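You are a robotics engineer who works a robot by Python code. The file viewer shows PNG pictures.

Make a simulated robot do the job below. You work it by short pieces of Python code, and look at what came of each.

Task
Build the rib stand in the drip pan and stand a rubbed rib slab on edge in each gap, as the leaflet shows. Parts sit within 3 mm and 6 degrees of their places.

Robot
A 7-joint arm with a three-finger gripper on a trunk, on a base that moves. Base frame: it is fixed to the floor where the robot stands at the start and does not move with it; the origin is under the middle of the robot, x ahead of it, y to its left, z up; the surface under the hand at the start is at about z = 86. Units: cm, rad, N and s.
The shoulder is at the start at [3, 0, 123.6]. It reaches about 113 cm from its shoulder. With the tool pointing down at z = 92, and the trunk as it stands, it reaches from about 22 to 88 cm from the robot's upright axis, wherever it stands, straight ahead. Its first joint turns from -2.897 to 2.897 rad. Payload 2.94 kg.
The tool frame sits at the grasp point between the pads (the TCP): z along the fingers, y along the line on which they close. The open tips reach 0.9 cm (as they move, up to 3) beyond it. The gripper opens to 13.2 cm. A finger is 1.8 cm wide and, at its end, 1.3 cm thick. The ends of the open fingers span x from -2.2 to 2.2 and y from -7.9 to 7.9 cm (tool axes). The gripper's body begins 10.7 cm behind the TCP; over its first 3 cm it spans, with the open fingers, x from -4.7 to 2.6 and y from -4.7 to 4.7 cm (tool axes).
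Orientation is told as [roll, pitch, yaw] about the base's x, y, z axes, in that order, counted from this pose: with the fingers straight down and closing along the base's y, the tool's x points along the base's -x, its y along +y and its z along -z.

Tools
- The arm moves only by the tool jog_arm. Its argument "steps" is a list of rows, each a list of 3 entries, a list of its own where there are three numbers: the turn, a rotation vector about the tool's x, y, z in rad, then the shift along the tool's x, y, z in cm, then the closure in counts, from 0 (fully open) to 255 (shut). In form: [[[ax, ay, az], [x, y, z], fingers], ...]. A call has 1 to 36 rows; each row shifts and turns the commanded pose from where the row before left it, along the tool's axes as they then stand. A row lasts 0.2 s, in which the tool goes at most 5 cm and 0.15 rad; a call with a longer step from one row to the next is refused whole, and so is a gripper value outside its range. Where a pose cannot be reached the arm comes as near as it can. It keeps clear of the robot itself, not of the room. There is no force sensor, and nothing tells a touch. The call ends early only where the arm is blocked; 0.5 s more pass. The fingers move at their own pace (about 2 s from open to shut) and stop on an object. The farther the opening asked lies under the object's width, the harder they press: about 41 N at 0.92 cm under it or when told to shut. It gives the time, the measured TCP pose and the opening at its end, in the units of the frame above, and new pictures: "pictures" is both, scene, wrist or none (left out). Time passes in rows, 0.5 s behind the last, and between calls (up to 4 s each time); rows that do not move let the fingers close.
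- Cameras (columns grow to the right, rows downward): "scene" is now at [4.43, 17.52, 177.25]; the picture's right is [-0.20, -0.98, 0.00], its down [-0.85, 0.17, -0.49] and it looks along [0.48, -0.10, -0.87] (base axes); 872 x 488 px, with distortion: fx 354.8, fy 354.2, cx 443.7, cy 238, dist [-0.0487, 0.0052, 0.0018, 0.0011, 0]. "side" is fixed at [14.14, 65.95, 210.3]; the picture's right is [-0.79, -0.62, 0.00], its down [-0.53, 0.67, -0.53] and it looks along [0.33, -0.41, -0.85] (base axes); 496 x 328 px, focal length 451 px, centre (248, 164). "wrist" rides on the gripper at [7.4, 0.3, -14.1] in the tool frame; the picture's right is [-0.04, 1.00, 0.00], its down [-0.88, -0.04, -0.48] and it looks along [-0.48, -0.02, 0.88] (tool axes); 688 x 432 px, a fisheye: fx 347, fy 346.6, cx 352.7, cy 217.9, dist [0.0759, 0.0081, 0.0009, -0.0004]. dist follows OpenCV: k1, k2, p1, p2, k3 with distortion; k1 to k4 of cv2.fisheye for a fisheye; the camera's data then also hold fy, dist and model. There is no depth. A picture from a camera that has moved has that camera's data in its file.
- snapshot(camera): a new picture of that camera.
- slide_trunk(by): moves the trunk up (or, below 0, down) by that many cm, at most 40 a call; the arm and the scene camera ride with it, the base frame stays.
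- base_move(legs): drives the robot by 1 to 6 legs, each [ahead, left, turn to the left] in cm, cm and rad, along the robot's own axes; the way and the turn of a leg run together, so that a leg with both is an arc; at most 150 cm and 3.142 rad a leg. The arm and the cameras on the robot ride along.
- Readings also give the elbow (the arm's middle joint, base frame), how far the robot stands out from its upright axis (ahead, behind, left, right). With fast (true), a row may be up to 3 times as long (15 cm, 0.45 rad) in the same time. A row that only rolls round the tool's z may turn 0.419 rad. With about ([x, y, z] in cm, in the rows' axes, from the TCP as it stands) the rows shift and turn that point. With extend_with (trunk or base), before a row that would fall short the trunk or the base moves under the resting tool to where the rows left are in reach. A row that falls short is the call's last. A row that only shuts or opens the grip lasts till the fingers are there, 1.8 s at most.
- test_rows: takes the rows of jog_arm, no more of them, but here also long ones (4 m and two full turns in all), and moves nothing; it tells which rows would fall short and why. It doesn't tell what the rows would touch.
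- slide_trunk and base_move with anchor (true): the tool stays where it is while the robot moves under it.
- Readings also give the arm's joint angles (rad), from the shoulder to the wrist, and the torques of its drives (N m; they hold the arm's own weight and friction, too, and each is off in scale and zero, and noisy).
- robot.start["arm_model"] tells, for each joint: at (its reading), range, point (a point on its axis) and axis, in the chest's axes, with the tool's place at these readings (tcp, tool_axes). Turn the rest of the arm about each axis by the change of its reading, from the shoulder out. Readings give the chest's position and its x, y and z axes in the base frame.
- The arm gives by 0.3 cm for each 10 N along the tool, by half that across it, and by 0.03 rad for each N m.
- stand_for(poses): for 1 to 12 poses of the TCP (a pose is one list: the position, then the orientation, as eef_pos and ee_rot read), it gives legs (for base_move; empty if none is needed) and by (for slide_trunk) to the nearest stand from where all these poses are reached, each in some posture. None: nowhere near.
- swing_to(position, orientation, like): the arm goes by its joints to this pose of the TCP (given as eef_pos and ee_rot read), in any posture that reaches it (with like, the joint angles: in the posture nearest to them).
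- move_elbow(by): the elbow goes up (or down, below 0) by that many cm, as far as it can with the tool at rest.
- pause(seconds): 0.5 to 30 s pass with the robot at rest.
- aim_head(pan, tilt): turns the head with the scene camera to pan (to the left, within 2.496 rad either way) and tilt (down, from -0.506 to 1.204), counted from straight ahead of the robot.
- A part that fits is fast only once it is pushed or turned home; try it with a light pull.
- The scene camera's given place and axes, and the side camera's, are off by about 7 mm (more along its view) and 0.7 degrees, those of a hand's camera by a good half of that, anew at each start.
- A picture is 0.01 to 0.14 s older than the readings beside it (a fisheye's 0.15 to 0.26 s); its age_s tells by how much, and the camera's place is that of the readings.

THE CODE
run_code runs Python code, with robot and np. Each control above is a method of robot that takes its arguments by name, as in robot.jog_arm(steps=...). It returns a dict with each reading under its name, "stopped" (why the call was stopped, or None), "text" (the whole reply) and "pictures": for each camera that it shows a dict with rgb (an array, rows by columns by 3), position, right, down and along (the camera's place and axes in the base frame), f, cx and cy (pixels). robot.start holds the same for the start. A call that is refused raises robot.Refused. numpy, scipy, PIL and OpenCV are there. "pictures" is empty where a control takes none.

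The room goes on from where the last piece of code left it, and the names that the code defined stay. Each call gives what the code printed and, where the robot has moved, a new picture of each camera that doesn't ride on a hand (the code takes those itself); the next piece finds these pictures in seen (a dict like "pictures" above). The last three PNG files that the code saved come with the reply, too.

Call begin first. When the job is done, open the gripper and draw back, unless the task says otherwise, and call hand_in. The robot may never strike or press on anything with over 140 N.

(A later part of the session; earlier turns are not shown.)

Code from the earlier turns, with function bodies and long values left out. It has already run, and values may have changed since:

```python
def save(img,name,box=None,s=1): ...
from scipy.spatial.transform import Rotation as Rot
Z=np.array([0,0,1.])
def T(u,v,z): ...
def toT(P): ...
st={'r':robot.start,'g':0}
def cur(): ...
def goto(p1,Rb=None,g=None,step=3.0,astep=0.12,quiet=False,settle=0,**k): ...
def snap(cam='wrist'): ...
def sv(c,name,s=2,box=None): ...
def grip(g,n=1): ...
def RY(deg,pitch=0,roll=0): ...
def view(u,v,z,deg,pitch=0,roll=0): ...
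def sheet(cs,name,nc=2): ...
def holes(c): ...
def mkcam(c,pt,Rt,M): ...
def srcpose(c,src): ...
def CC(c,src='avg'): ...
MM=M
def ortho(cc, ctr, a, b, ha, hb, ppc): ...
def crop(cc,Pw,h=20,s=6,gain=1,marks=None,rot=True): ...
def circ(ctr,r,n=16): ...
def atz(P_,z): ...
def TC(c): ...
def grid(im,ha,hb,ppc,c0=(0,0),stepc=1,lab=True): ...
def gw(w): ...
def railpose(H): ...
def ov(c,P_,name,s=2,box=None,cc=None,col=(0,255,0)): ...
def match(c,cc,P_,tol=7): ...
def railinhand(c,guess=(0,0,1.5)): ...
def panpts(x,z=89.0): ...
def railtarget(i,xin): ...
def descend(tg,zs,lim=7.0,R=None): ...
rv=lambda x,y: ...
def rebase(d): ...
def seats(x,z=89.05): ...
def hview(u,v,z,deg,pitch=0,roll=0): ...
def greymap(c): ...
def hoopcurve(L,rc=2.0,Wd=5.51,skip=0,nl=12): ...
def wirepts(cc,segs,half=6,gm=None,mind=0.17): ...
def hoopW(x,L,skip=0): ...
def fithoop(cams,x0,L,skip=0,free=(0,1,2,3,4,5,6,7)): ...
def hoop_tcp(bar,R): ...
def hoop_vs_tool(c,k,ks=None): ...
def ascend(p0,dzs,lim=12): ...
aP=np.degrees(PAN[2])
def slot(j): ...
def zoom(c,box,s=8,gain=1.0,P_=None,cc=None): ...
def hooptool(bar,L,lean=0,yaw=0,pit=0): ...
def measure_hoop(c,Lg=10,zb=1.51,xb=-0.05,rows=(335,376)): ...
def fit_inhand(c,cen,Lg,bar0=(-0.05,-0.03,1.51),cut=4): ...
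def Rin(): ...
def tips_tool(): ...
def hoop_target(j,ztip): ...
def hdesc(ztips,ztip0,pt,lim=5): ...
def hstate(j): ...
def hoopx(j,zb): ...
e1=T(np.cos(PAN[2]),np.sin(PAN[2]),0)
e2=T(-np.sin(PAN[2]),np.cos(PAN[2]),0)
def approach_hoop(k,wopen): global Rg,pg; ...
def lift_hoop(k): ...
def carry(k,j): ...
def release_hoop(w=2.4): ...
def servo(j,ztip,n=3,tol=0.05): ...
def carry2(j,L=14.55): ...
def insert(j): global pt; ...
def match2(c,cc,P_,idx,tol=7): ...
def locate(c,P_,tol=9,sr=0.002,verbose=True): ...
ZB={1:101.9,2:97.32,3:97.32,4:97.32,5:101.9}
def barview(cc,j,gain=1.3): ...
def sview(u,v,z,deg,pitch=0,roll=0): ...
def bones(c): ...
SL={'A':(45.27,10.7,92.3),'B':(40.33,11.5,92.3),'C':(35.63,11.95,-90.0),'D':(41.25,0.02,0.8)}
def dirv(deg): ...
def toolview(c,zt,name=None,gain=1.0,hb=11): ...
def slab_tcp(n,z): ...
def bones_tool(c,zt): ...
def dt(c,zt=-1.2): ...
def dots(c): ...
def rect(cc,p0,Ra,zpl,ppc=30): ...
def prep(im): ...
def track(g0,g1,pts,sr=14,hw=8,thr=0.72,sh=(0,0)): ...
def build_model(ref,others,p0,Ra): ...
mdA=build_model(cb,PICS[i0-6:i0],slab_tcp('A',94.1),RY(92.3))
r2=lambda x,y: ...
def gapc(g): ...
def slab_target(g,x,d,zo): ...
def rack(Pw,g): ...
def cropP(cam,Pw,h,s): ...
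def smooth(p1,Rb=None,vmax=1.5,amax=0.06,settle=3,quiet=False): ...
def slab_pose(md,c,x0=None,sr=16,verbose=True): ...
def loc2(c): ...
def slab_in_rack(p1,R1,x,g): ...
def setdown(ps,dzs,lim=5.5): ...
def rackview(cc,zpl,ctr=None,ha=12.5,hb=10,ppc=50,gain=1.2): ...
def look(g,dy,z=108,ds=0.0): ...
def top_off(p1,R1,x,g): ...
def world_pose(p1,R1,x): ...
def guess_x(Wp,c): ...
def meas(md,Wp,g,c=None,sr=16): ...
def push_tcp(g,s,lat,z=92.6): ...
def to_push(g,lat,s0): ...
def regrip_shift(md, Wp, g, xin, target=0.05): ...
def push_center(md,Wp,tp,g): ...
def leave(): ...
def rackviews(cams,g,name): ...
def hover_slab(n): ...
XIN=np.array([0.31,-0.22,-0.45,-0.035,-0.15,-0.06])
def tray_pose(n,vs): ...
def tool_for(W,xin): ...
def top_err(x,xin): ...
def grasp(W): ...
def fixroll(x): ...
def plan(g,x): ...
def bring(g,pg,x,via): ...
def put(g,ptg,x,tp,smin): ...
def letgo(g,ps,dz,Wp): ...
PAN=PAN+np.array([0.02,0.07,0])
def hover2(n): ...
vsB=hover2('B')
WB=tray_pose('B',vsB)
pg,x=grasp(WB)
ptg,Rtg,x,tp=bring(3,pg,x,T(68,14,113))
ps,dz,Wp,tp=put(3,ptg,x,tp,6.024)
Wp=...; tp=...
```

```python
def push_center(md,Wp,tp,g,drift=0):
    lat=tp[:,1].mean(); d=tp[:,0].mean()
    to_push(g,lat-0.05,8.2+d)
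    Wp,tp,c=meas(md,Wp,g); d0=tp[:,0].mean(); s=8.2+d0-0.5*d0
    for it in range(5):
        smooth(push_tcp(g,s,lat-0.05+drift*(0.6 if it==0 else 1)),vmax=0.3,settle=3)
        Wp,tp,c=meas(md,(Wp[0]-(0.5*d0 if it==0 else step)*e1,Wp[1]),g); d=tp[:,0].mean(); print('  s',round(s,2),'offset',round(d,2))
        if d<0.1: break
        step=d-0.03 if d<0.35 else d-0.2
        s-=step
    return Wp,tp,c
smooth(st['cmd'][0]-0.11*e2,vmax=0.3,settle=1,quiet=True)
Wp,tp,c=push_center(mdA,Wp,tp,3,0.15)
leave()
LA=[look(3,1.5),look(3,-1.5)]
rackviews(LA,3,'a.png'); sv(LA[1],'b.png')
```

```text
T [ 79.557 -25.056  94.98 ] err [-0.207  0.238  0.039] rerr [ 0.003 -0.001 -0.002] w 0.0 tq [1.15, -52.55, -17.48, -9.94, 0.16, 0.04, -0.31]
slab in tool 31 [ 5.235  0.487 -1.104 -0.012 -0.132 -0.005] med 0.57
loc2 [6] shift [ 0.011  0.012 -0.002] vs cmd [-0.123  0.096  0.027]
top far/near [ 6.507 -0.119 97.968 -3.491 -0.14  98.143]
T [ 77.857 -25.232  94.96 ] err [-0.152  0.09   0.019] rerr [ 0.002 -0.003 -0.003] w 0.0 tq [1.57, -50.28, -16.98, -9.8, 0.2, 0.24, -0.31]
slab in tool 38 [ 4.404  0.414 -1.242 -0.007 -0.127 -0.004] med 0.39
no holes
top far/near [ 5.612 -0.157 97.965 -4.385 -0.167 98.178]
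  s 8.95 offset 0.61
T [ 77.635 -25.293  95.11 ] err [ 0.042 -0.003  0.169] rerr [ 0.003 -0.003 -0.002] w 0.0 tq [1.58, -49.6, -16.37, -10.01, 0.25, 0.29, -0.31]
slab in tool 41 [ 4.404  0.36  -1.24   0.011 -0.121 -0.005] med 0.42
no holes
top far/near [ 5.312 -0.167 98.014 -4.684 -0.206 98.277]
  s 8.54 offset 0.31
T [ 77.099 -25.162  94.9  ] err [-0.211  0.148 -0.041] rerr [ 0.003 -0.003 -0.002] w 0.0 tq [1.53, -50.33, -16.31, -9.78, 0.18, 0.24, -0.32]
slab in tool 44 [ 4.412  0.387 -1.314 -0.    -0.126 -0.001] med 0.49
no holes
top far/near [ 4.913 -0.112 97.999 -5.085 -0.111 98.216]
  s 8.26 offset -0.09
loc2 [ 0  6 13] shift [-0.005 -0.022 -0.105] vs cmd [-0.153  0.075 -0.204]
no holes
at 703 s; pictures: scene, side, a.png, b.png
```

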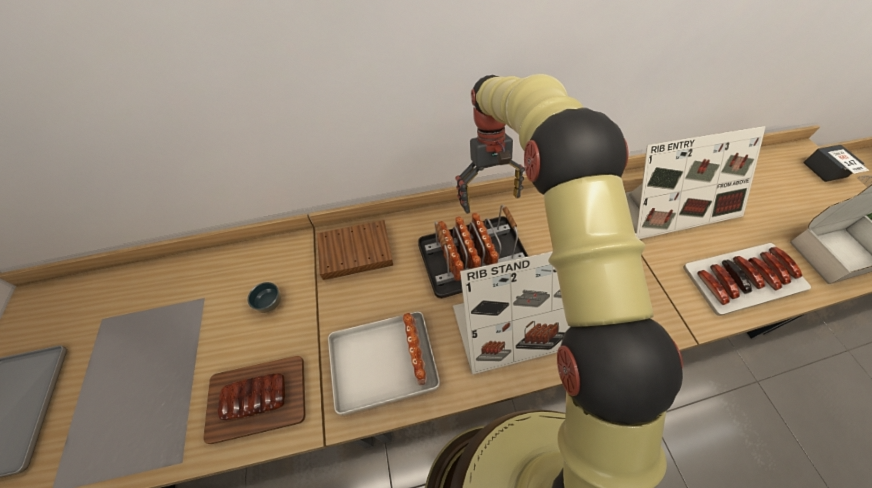

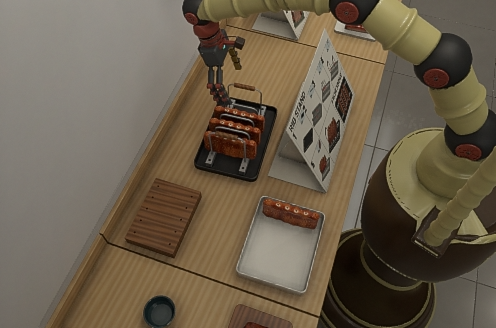

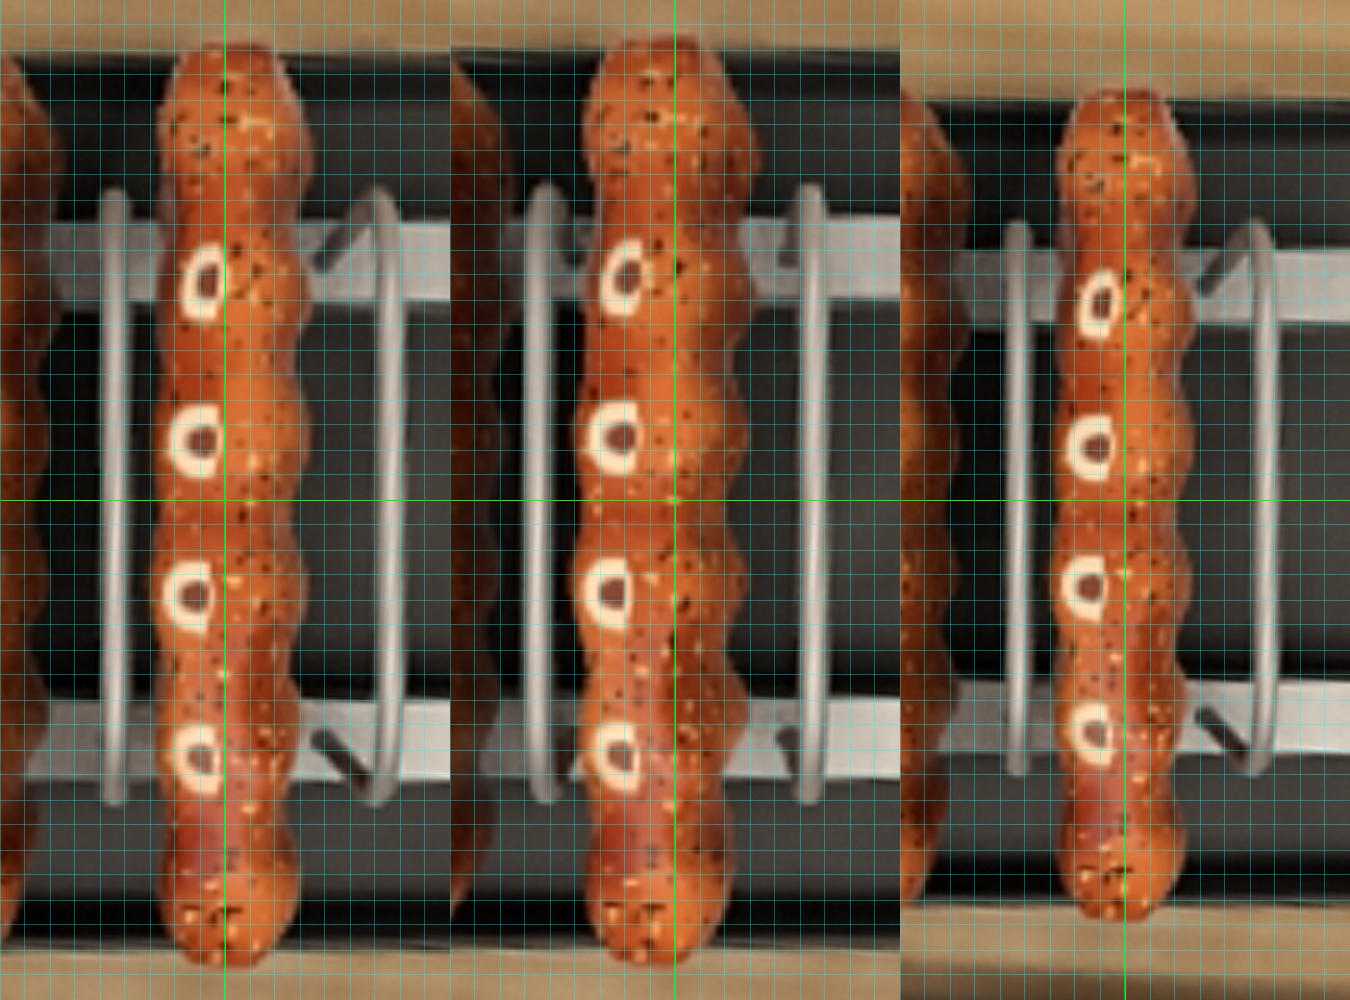

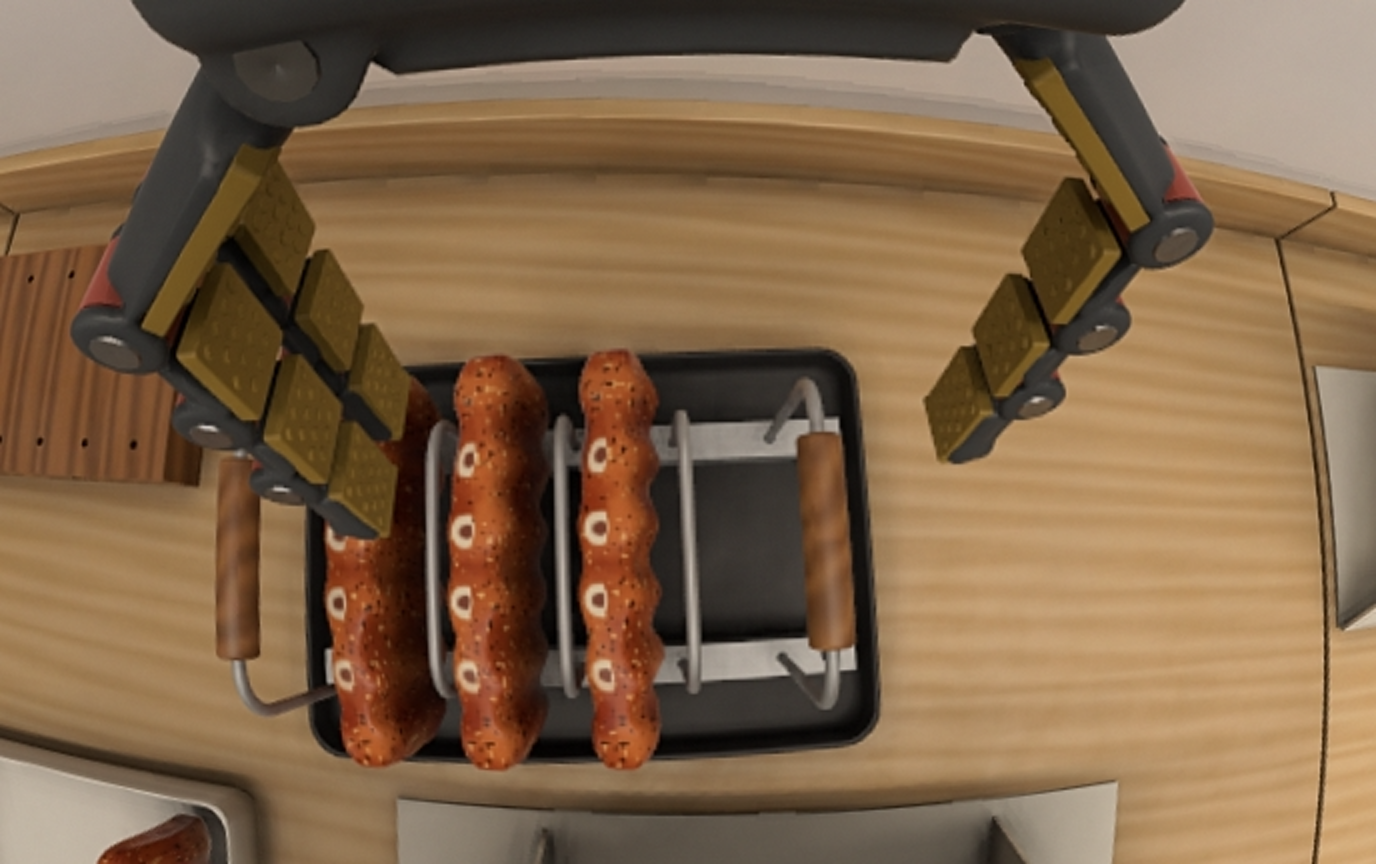

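```python
import inspect
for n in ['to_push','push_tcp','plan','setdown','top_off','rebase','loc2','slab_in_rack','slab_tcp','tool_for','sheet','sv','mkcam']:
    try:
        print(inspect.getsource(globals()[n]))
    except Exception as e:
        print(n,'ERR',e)
print(ZB, XIN, [toT(slot(j)) for j in range(1,6)])
cc=look(4,-2.0)
c=snap(); sv(c,'a.png')
save(np.hstack([barview(cc,4),barview(cc,5)]),'b.png')
```

```text
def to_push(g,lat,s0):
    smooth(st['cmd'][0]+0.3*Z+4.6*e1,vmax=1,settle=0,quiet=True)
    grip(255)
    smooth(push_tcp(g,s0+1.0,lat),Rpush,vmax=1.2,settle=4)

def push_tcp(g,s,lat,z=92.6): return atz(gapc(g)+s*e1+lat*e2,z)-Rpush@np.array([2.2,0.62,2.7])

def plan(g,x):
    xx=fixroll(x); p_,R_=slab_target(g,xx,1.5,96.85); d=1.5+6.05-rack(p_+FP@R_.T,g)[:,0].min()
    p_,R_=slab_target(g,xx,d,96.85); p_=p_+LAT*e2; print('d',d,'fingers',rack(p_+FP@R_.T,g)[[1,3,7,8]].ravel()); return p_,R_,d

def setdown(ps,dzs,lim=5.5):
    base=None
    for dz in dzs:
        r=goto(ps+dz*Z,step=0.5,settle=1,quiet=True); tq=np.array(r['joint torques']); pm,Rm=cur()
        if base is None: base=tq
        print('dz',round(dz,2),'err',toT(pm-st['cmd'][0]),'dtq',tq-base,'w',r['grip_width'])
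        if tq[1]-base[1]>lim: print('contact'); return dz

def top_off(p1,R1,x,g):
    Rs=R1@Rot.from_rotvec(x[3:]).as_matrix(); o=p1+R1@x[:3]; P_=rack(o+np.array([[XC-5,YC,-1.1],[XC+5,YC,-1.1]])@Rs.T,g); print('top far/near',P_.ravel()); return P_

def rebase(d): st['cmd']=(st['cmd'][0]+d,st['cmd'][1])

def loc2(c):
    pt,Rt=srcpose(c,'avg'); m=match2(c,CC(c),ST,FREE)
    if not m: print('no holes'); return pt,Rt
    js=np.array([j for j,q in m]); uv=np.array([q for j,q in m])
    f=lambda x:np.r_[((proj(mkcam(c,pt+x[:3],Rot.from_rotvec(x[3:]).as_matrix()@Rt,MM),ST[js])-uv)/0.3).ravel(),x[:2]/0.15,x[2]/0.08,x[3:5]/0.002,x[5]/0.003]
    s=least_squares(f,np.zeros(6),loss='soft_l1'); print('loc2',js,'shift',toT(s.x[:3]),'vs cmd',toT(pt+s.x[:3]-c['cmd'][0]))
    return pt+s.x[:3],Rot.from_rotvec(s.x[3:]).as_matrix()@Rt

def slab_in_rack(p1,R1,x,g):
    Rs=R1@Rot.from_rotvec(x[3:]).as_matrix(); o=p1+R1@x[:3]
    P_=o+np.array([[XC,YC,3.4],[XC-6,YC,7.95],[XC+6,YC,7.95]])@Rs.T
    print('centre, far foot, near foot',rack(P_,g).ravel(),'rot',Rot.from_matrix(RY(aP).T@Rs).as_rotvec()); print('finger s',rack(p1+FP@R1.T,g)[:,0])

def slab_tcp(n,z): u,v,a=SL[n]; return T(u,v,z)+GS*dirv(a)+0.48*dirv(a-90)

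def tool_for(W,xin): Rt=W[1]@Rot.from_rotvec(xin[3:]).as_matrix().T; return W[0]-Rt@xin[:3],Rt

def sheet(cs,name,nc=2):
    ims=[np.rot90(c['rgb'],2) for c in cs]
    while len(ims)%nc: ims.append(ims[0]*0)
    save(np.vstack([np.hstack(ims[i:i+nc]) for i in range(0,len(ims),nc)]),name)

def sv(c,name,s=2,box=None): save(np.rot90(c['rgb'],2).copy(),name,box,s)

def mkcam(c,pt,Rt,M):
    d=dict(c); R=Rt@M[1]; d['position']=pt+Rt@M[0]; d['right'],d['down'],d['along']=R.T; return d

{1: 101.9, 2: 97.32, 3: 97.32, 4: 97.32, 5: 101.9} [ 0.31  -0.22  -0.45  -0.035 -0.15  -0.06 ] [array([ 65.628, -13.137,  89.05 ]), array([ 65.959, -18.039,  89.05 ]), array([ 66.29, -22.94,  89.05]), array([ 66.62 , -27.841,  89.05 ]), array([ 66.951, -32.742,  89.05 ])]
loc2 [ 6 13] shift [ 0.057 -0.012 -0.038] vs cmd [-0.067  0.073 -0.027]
at 705 s; pictures: scene, side, a.png, b.png
```

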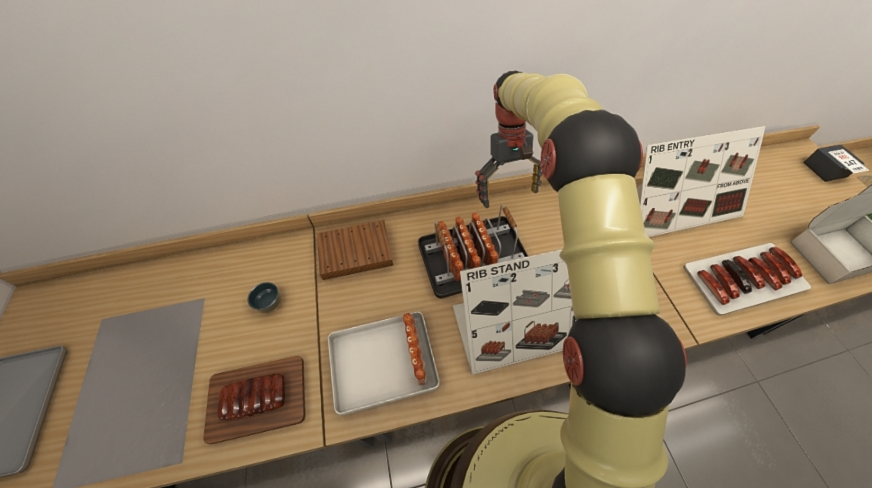

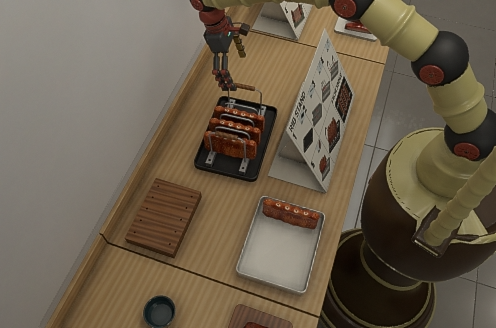

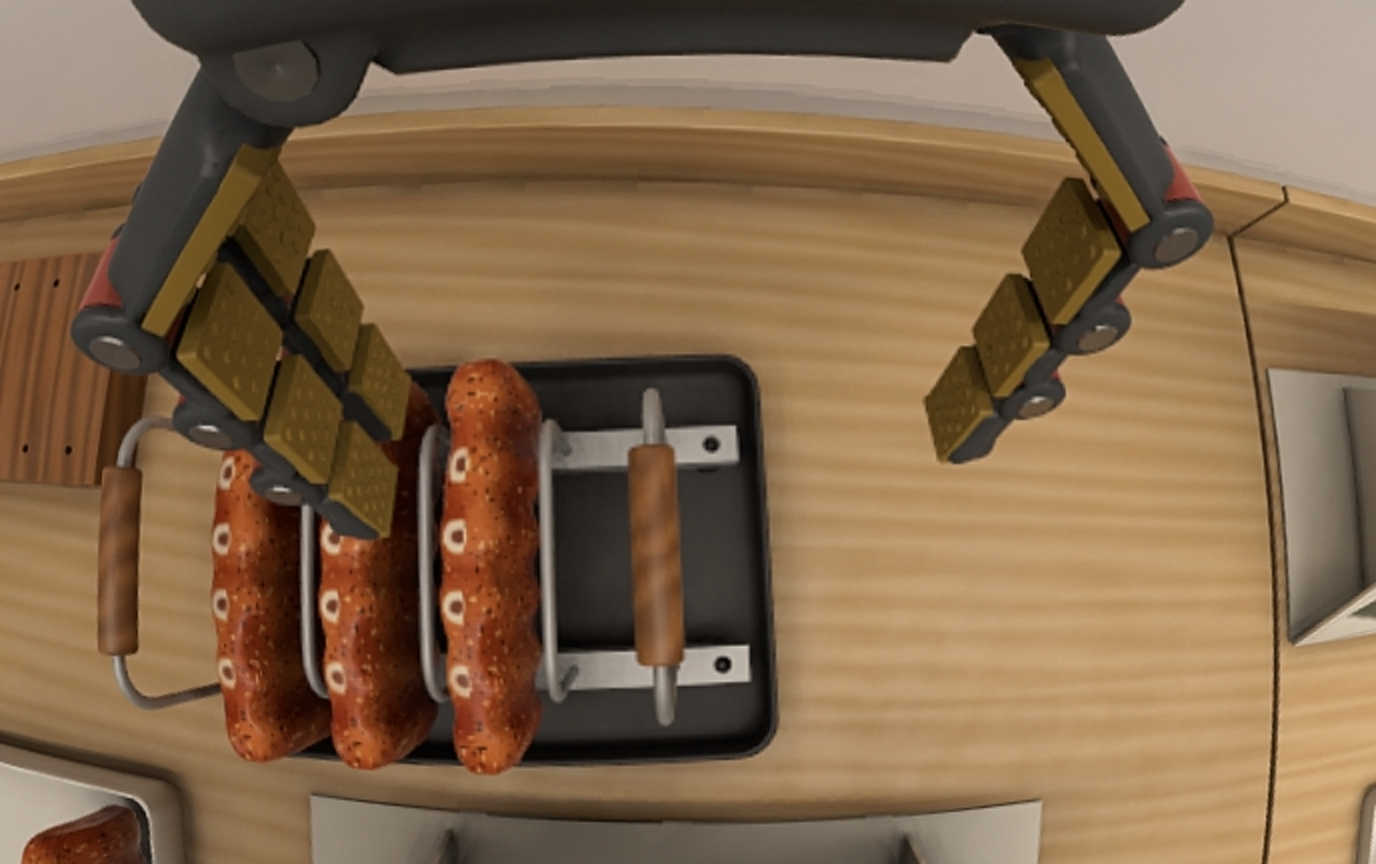

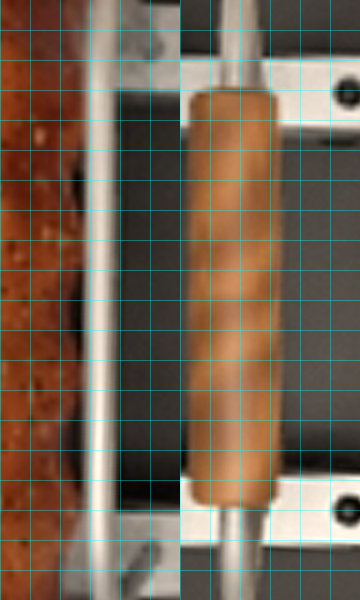

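```python
grip(gw(3.2))
R0=RY(aP)
goto(atz(slot(5)+0.58*e2,108),R0,settle=2)
smooth(atz(slot(5)+0.58*e2,103.0),vmax=1.2,settle=4)
c1=snap(); p1,R1=loc2(c1); rebase(0.6*(p1-c1['cmd'][0]))
for l in (-0.2,-0.6,-0.9,-1.15):
    smooth(atz(slot(5)+l*e2,103.0),vmax=0.3,settle=2)
c2=snap()
sheet([c1,c2],'a.png')
cc=mkcam(c2,*loc2(c2),MM)
save(np.hstack([barview(mkcam(c1,p1,R1,MM),5),barview(cc,5)]),'b.png')
```

```text
T [ 66.943 -31.987 107.98 ] err [ 0.032  0.176 -0.02 ] rerr [-0.003  0.003  0.398] w 3.15 tq [2.15, -39.55, -15.72, -10.34, 0.23, -0.23, -0.27] chest 123.61
T [ 66.753 -32.049 102.99 ] err [-0.159  0.115 -0.01 ] rerr [-0.003  0.003  0.398] w 3.15 tq [1.28, -39.89, -15.64, -9.38, 0.32, -0.21, -0.18]
no holes
T [ 67.029 -32.874 103.03 ] err [0.065 0.068 0.03 ] rerr [-0.003  0.003  0.398] w 3.15 tq [0.32, -39.82, -16.09, -9.76, 0.19, -0.29, -0.19]
T [ 66.975 -33.246 103.04 ] err [-0.016  0.095  0.04 ] rerr [-0.003  0.003  0.398] w 3.15 tq [0.78, -40.48, -15.99, -9.7, 0.28, -0.31, -0.3]
T [ 66.9   -33.495 102.91 ] err [-0.111  0.145 -0.09 ] rerr [-0.003  0.003  0.398] w 3.15 tq [1.0, -40.08, -16.34, -10.01, 0.34, -0.15, -0.25]
T [ 67.012 -33.692 102.94 ] err [-0.016  0.197 -0.06 ] rerr [-0.003  0.003  0.398] w 3.15 tq [0.75, -40.63, -15.51, -9.48, 0.28, -0.21, -0.28]
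no holes
at 717 s; pictures: scene, side, a.png, b.png
```

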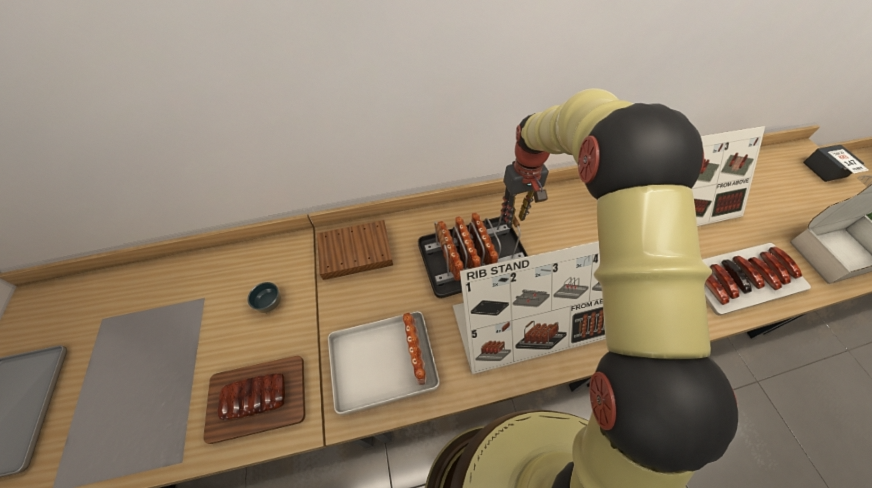

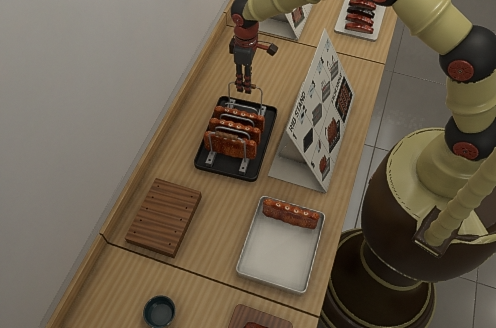

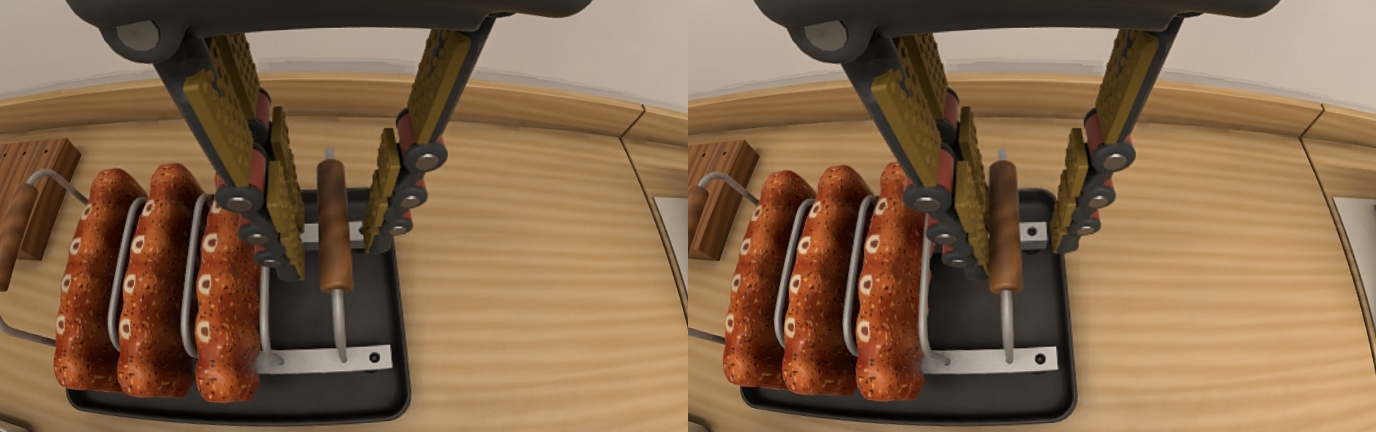

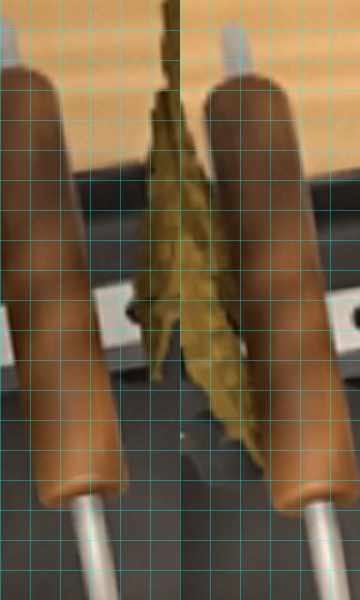

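```python
R0=np.diag([-1.,1.,-1.])
pm,Rm=cur(); print(toT(pm-st['cmd'][0]),Rot.from_matrix(Rm@st['cmd'][1].T).as_rotvec(), np.abs(st['cmd'][1]-RY(aP)).max())
c2=snap(); p2,R2=loc2(c2); print(rack(p2[None],4))
cc=mkcam(c2,p2,R2,MM)
save(np.hstack([barview(cc,4),barview(cc,5)]),'b.png')
```

```text
[-0.016  0.197 -0.06 ] [-0.004  0.002 -0.001] 0.0
loc2 [ 6 13] shift [-0.004 -0.133  0.001] vs cmd [-0.019 -0.038 -0.004]
[[ -0.021  -3.643 102.996]]
at 717 s; pictures: b.png
```

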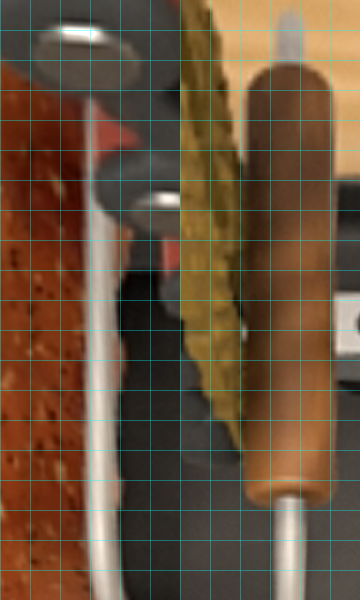

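```python
smooth(atz(slot(5)-0.35*e2,103.0),vmax=0.4,settle=1)
smooth(atz(slot(5)-0.35*e2,108),vmax=1.5,settle=0,quiet=True)
grip(0)
cc=look(4,-2.4)
save(np.hstack([barview(cc,4),barview(cc,5)]),'b.png')
cc2=look(4,0)
rackviews([cc,cc2],4,'a.png')
```

```text
T [ 67.058 -33.19  102.94 ] err [ 0.084 -0.099 -0.06 ] rerr [-0.003  0.003 -0.001] w 3.15 tq [1.6, -40.09, -15.78, -9.55, 0.35, -0.13, -0.28]
loc2 [ 6 13] shift [ 0.106 -0.022 -0.038] vs cmd [-0.002  0.042  0.013]
no holes
at 724 s; pictures: scene, side, b.png, a.png
```

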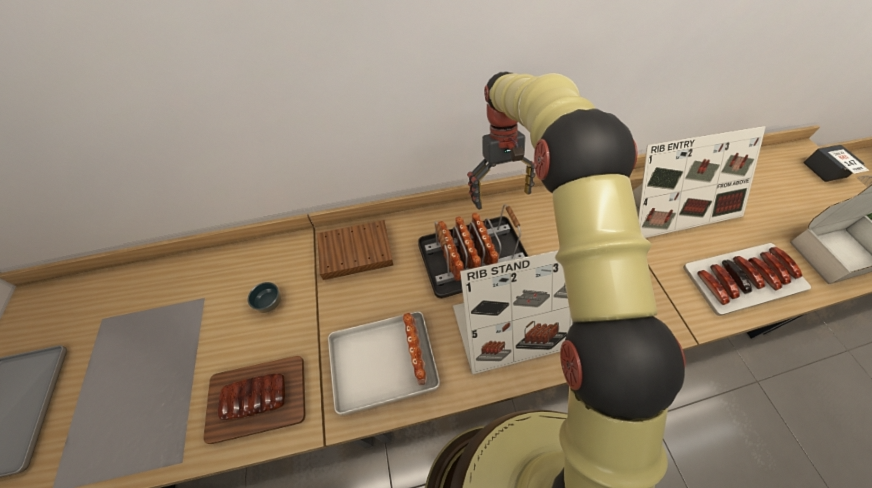

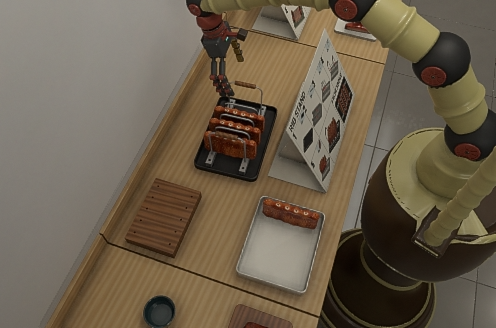

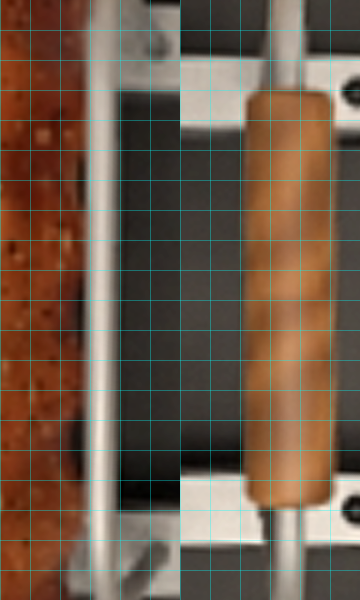

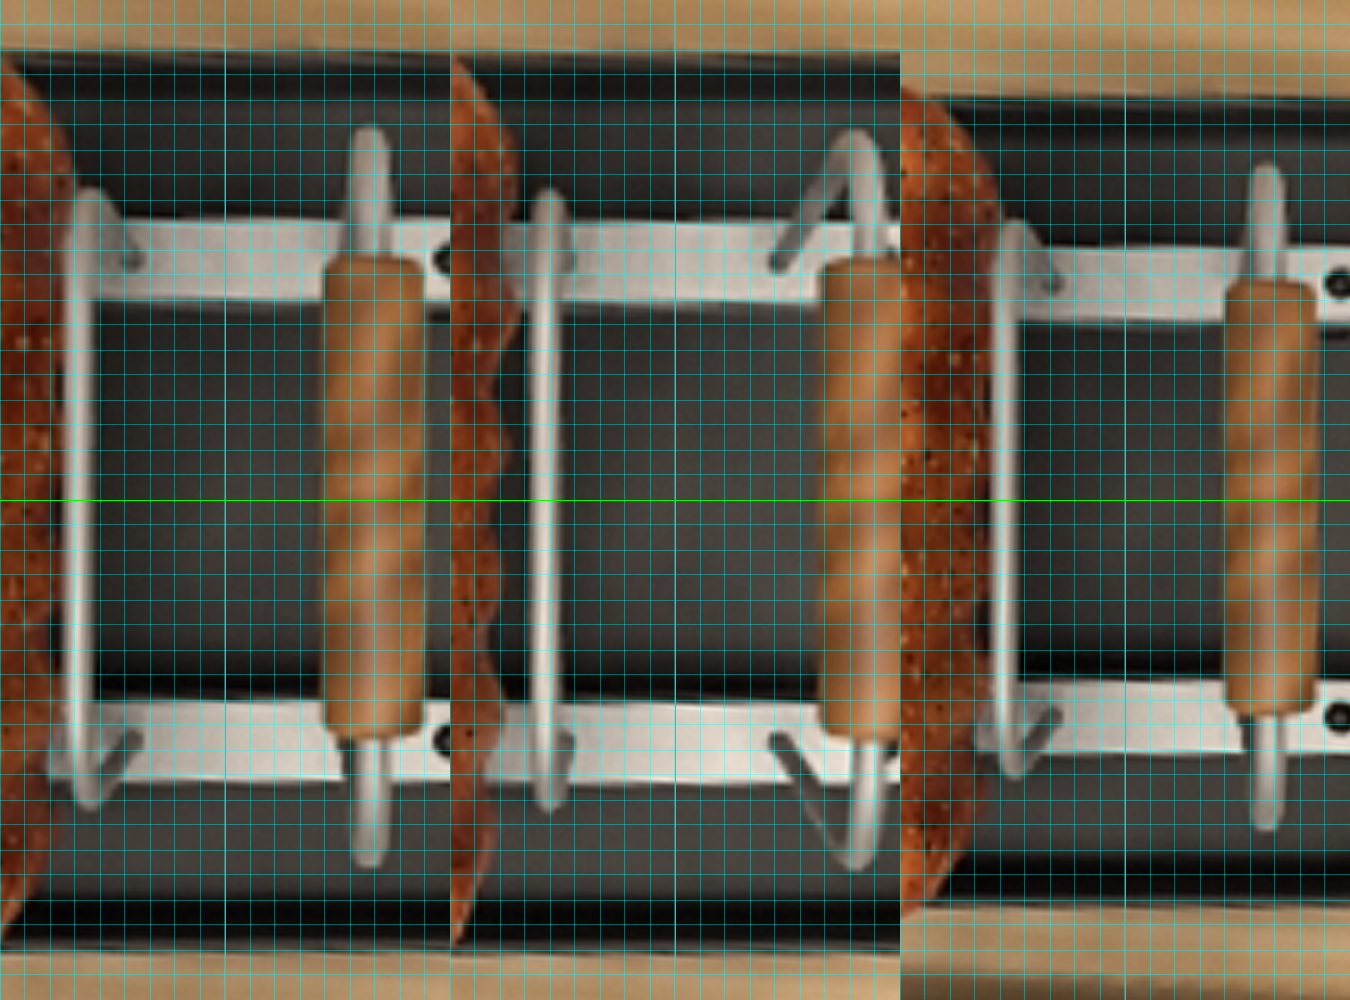

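```python
goto(T(70,-20,112),RY(0),quiet=True); goto(T(66,8,112),quiet=True)
vs=hover2('D'); W=tray_pose('D',vs)
sheet([vs[1],vs[4]],'a.png')
```

```text
slab in tool 94 [-0.202  1.018  5.133 -0.008 -0.001 -0.001] med 0.27
slab in tool 110 [-0.167 -1.182  5.117  0.008 -0.    -0.001] med 0.39
slab in tool 107 [-0.118 -0.033  5.174 -0.006 -0.001 -0.001] med 0.29
[[48.134 -0.313 95.176]
 [48.056 -0.294 95.178]
 [48.139 -0.366 95.149]] [np.float64(0.9864251906619043), np.float64(0.9893969877505552), np.float64(0.9642032275594501)]
at 736 s; pictures: scene, side, a.png
```

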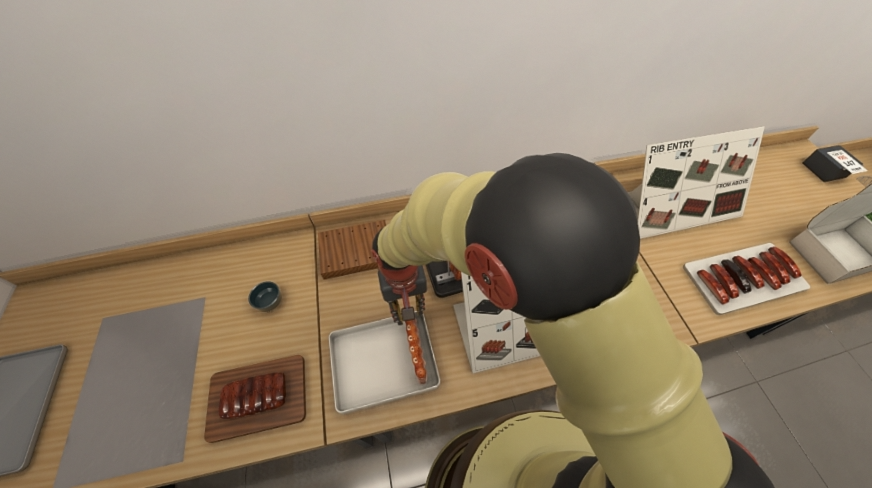

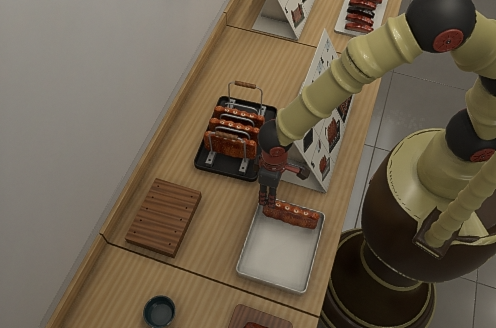

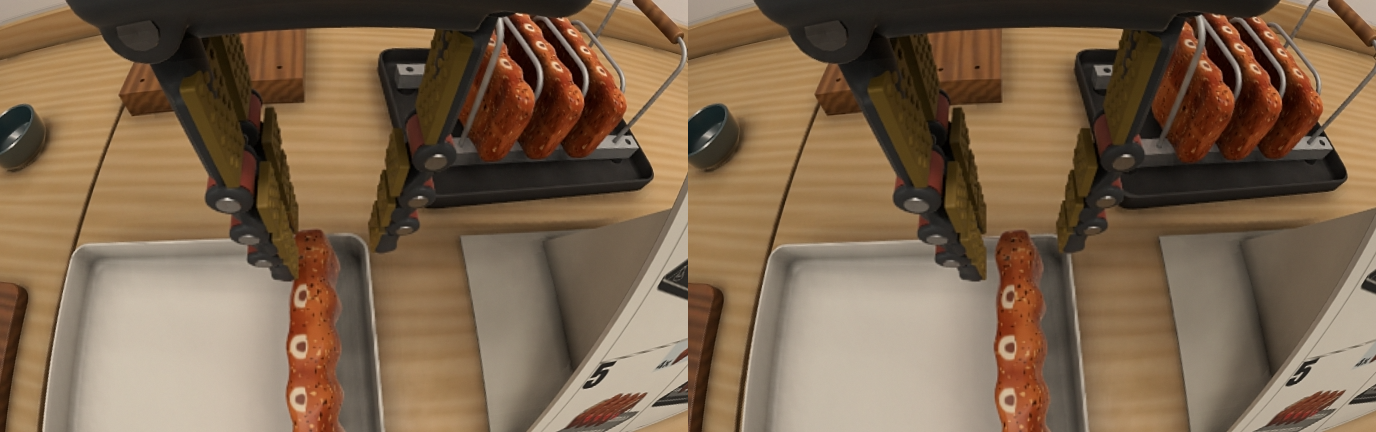

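```python
pg,x=grasp(W)
```

```text
slab in tool 107 [-0.105 -0.188  2.119 -0.024 -0.146 -0.06 ] med 0.45
top err in tool [-0.033 -0.058 -0.002]
T [48.315 -0.084 93.59 ] err [-0.042  0.049 -0.011] rerr [ 0.001 -0.001 -0.001] w 3.81 tq [2.15, -32.45, -13.32, -6.92, 0.37, -0.02, -0.27]
slab in tool 105 [ 0.273 -0.161 -0.372 -0.023 -0.146 -0.06 ] med 0.41
top err in tool [-0.04   0.072  0.077]
3.08 2.98
slab in tool 106 [ 0.201 -0.214 -0.431 -0.012 -0.154 -0.06 ] med 0.54
T [48.33  -0.132 95.66 ] err [-0.027  0.002  0.059] rerr [ 0.001 -0.005  0.   ] w 2.98 tq [1.37, -33.85, -14.51, -8.15, 0.27, 0.23, -0.29]
slab in tool 106 [ 0.202 -0.209 -0.425 -0.017 -0.152 -0.06 ] med 0.56
at 746 s; pictures: scene, side, a.png
```

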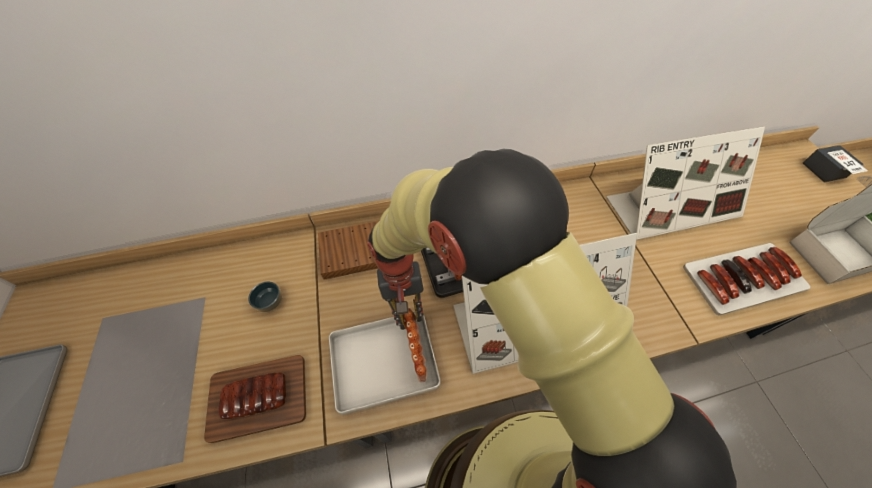

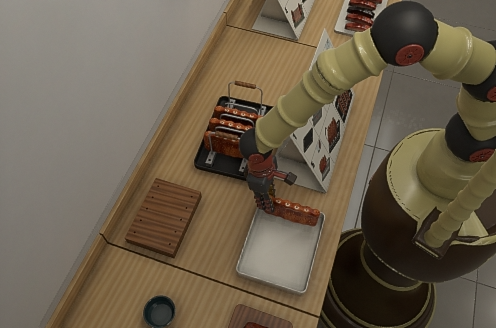

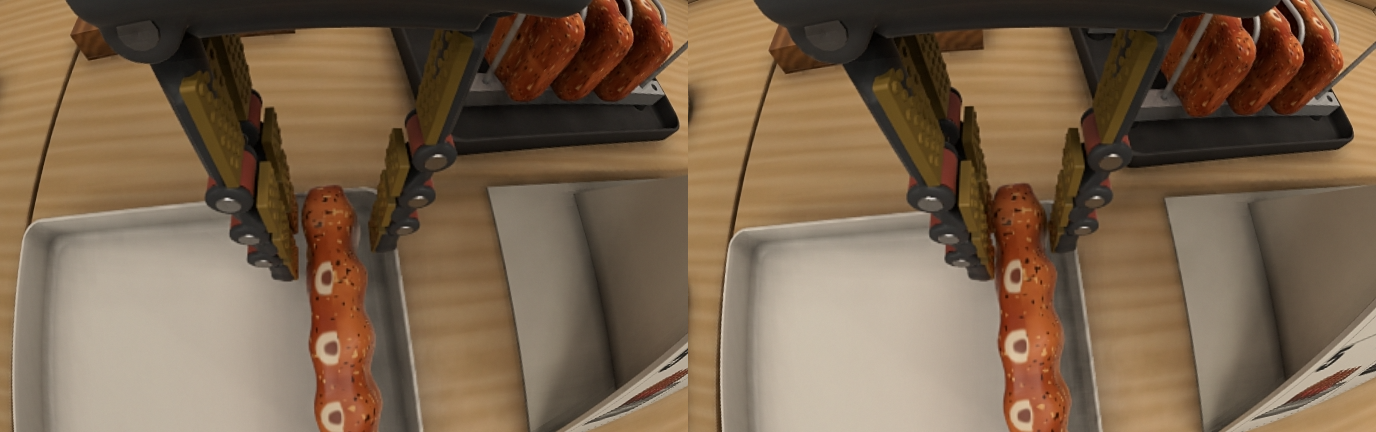

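```python
g=4
smooth(atz(pg,113),vmax=2,settle=0,quiet=True)
ptg,Rtg,d=plan(g,x)
smooth(T(68,6,113),vmax=2.5,settle=0,quiet=True)
smooth(T(74,6,113),Rtg,vmax=2.5,amax=0.1,settle=0,quiet=True)
smooth(ptg+15.5*Z,vmax=2.5,settle=5)
c=snap(); x=slab_pose(mdA,c,x); p1,R1=loc2(c); rebase(0.8*(p1-c['cmd'][0]))
ptg,Rtg,d=plan(g,x)
smooth(ptg+14.3*Z,Rtg,vmax=1.5,settle=4,quiet=True)
c=snap(); x=slab_pose(mdA,c,x); p1,R1=loc2(c); tp=top_off(p1,R1,x,g); slab_in_rack(p1,R1,fixroll(x),g)
sv(c,'a.png')
```

```text
d 1.753335283571456 fingers [ 6.12   2.901 93.762  6.438  3.58  96.57   7.094 -2.665 93.85   7.351 -3.083 96.715]
T [ 75.48  -29.617 112.04 ] err [ 0.152 -0.043  0.152] rerr [ 0.     0.005 -0.002] w 2.95 tq [0.91, -50.95, -18.26, -11.8, 0.02, 0.39, -0.32]
slab in tool 100 [ 0.21  -0.21  -0.43  -0.017 -0.155 -0.06 ] med 0.41
no holes
d 1.7562494176817998 fingers [ 6.12   2.901 93.762  6.448  3.58  96.569  7.093 -2.666 93.849  7.358 -3.083 96.713]
slab in tool 97 [ 0.209 -0.208 -0.428 -0.019 -0.155 -0.06 ] med 0.4
no holes
top far/near [  6.691   0.097 112.353  -3.309   0.087 112.362]
centre, far foot, near foot [  1.689   0.051 107.856   7.689   0.053 103.306  -4.311   0.068 103.306] rot [-0.002 -0.     0.001]
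finger s [5.984 6.056 6.274 6.384 6.821 7.216 7.093 7.021 7.286]
at 760 s; pictures: scene, side, a.png
```

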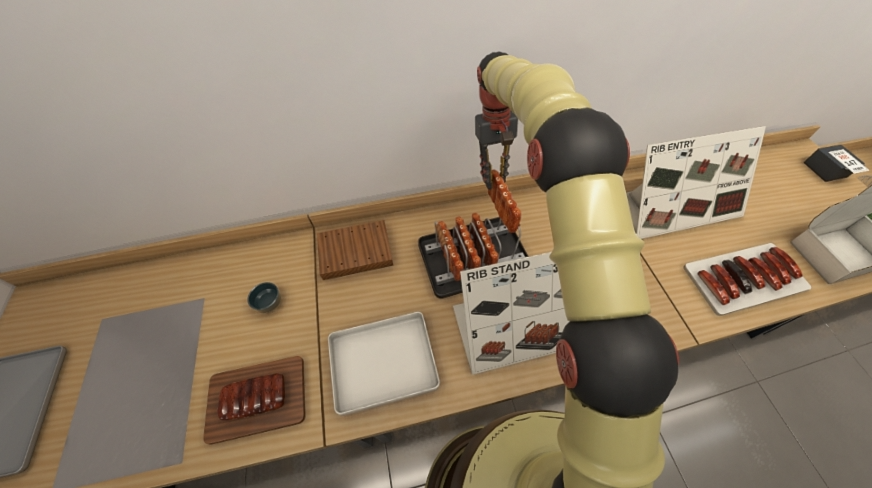

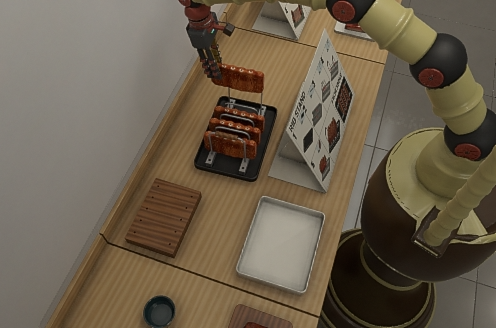

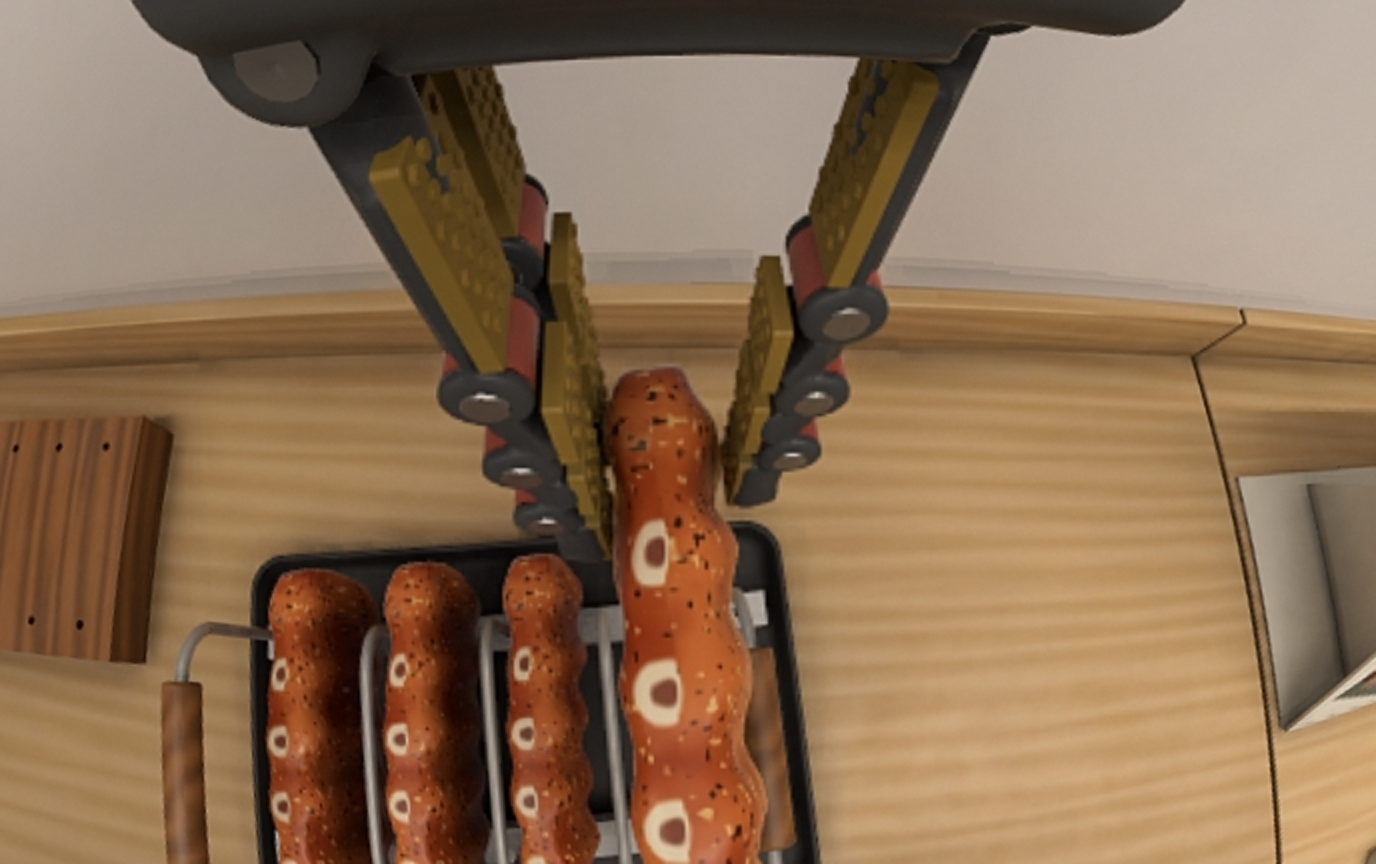

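```python
ims=[barview(mkcam(c,p1,R1,MM),4)]
cs=[]
for dz in (11,7.5,4.5):
    smooth(ptg+dz*Z,Rtg,vmax=1.0,settle=4)
    c=snap(); x=slab_pose(mdA,c,x); p1,R1=loc2(c); tp=top_off(p1,R1,x,g)
    ims.append(barview(mkcam(c,p1,R1,MM),4)); cs.append(c)
save(np.hstack(ims),'b.png'); sv(c,'a.png')
```

```text
T [ 75.432 -29.601 107.47 ] err [ 0.096 -0.027  0.089] rerr [ 0.001  0.001 -0.002] w 2.95 tq [1.33, -49.86, -19.02, -11.05, 0.0, 0.41, -0.34]
slab in tool 96 [ 0.208 -0.209 -0.427 -0.017 -0.156 -0.061] med 0.41
no holes
top far/near [  6.786   0.073 109.013  -3.214   0.055 109.018]
T [ 75.338 -29.6   103.99 ] err [ 0.002 -0.026  0.109] rerr [ 0.001  0.001 -0.002] w 2.95 tq [1.31, -50.94, -18.45, -11.14, 0.1, 0.43, -0.26]
slab in tool 99 [ 0.208 -0.21  -0.433 -0.015 -0.157 -0.061] med 0.44
loc2 [6] shift [ 0.015 -0.056  0.004] vs cmd [ 0.024 -0.075  0.082]
top far/near [  6.776   0.016 105.526  -3.224  -0.004 105.509]
T [ 75.251 -29.697 100.95 ] err [-0.085 -0.123  0.069] rerr [ 0.001  0.001 -0.002] w 2.95 tq [1.34, -51.15, -18.23, -11.34, 0.05, 0.4, -0.31]
slab in tool 99 [ 0.209 -0.21  -0.433 -0.016 -0.157 -0.061] med 0.44
loc2 [6] shift [ 0.036 -0.009  0.001] vs cmd [-0.031 -0.067  0.047]
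top far/near [  6.723   0.03  102.493  -3.277   0.008 102.487]
at 766 s; pictures: scene, side, b.png, a.png
```

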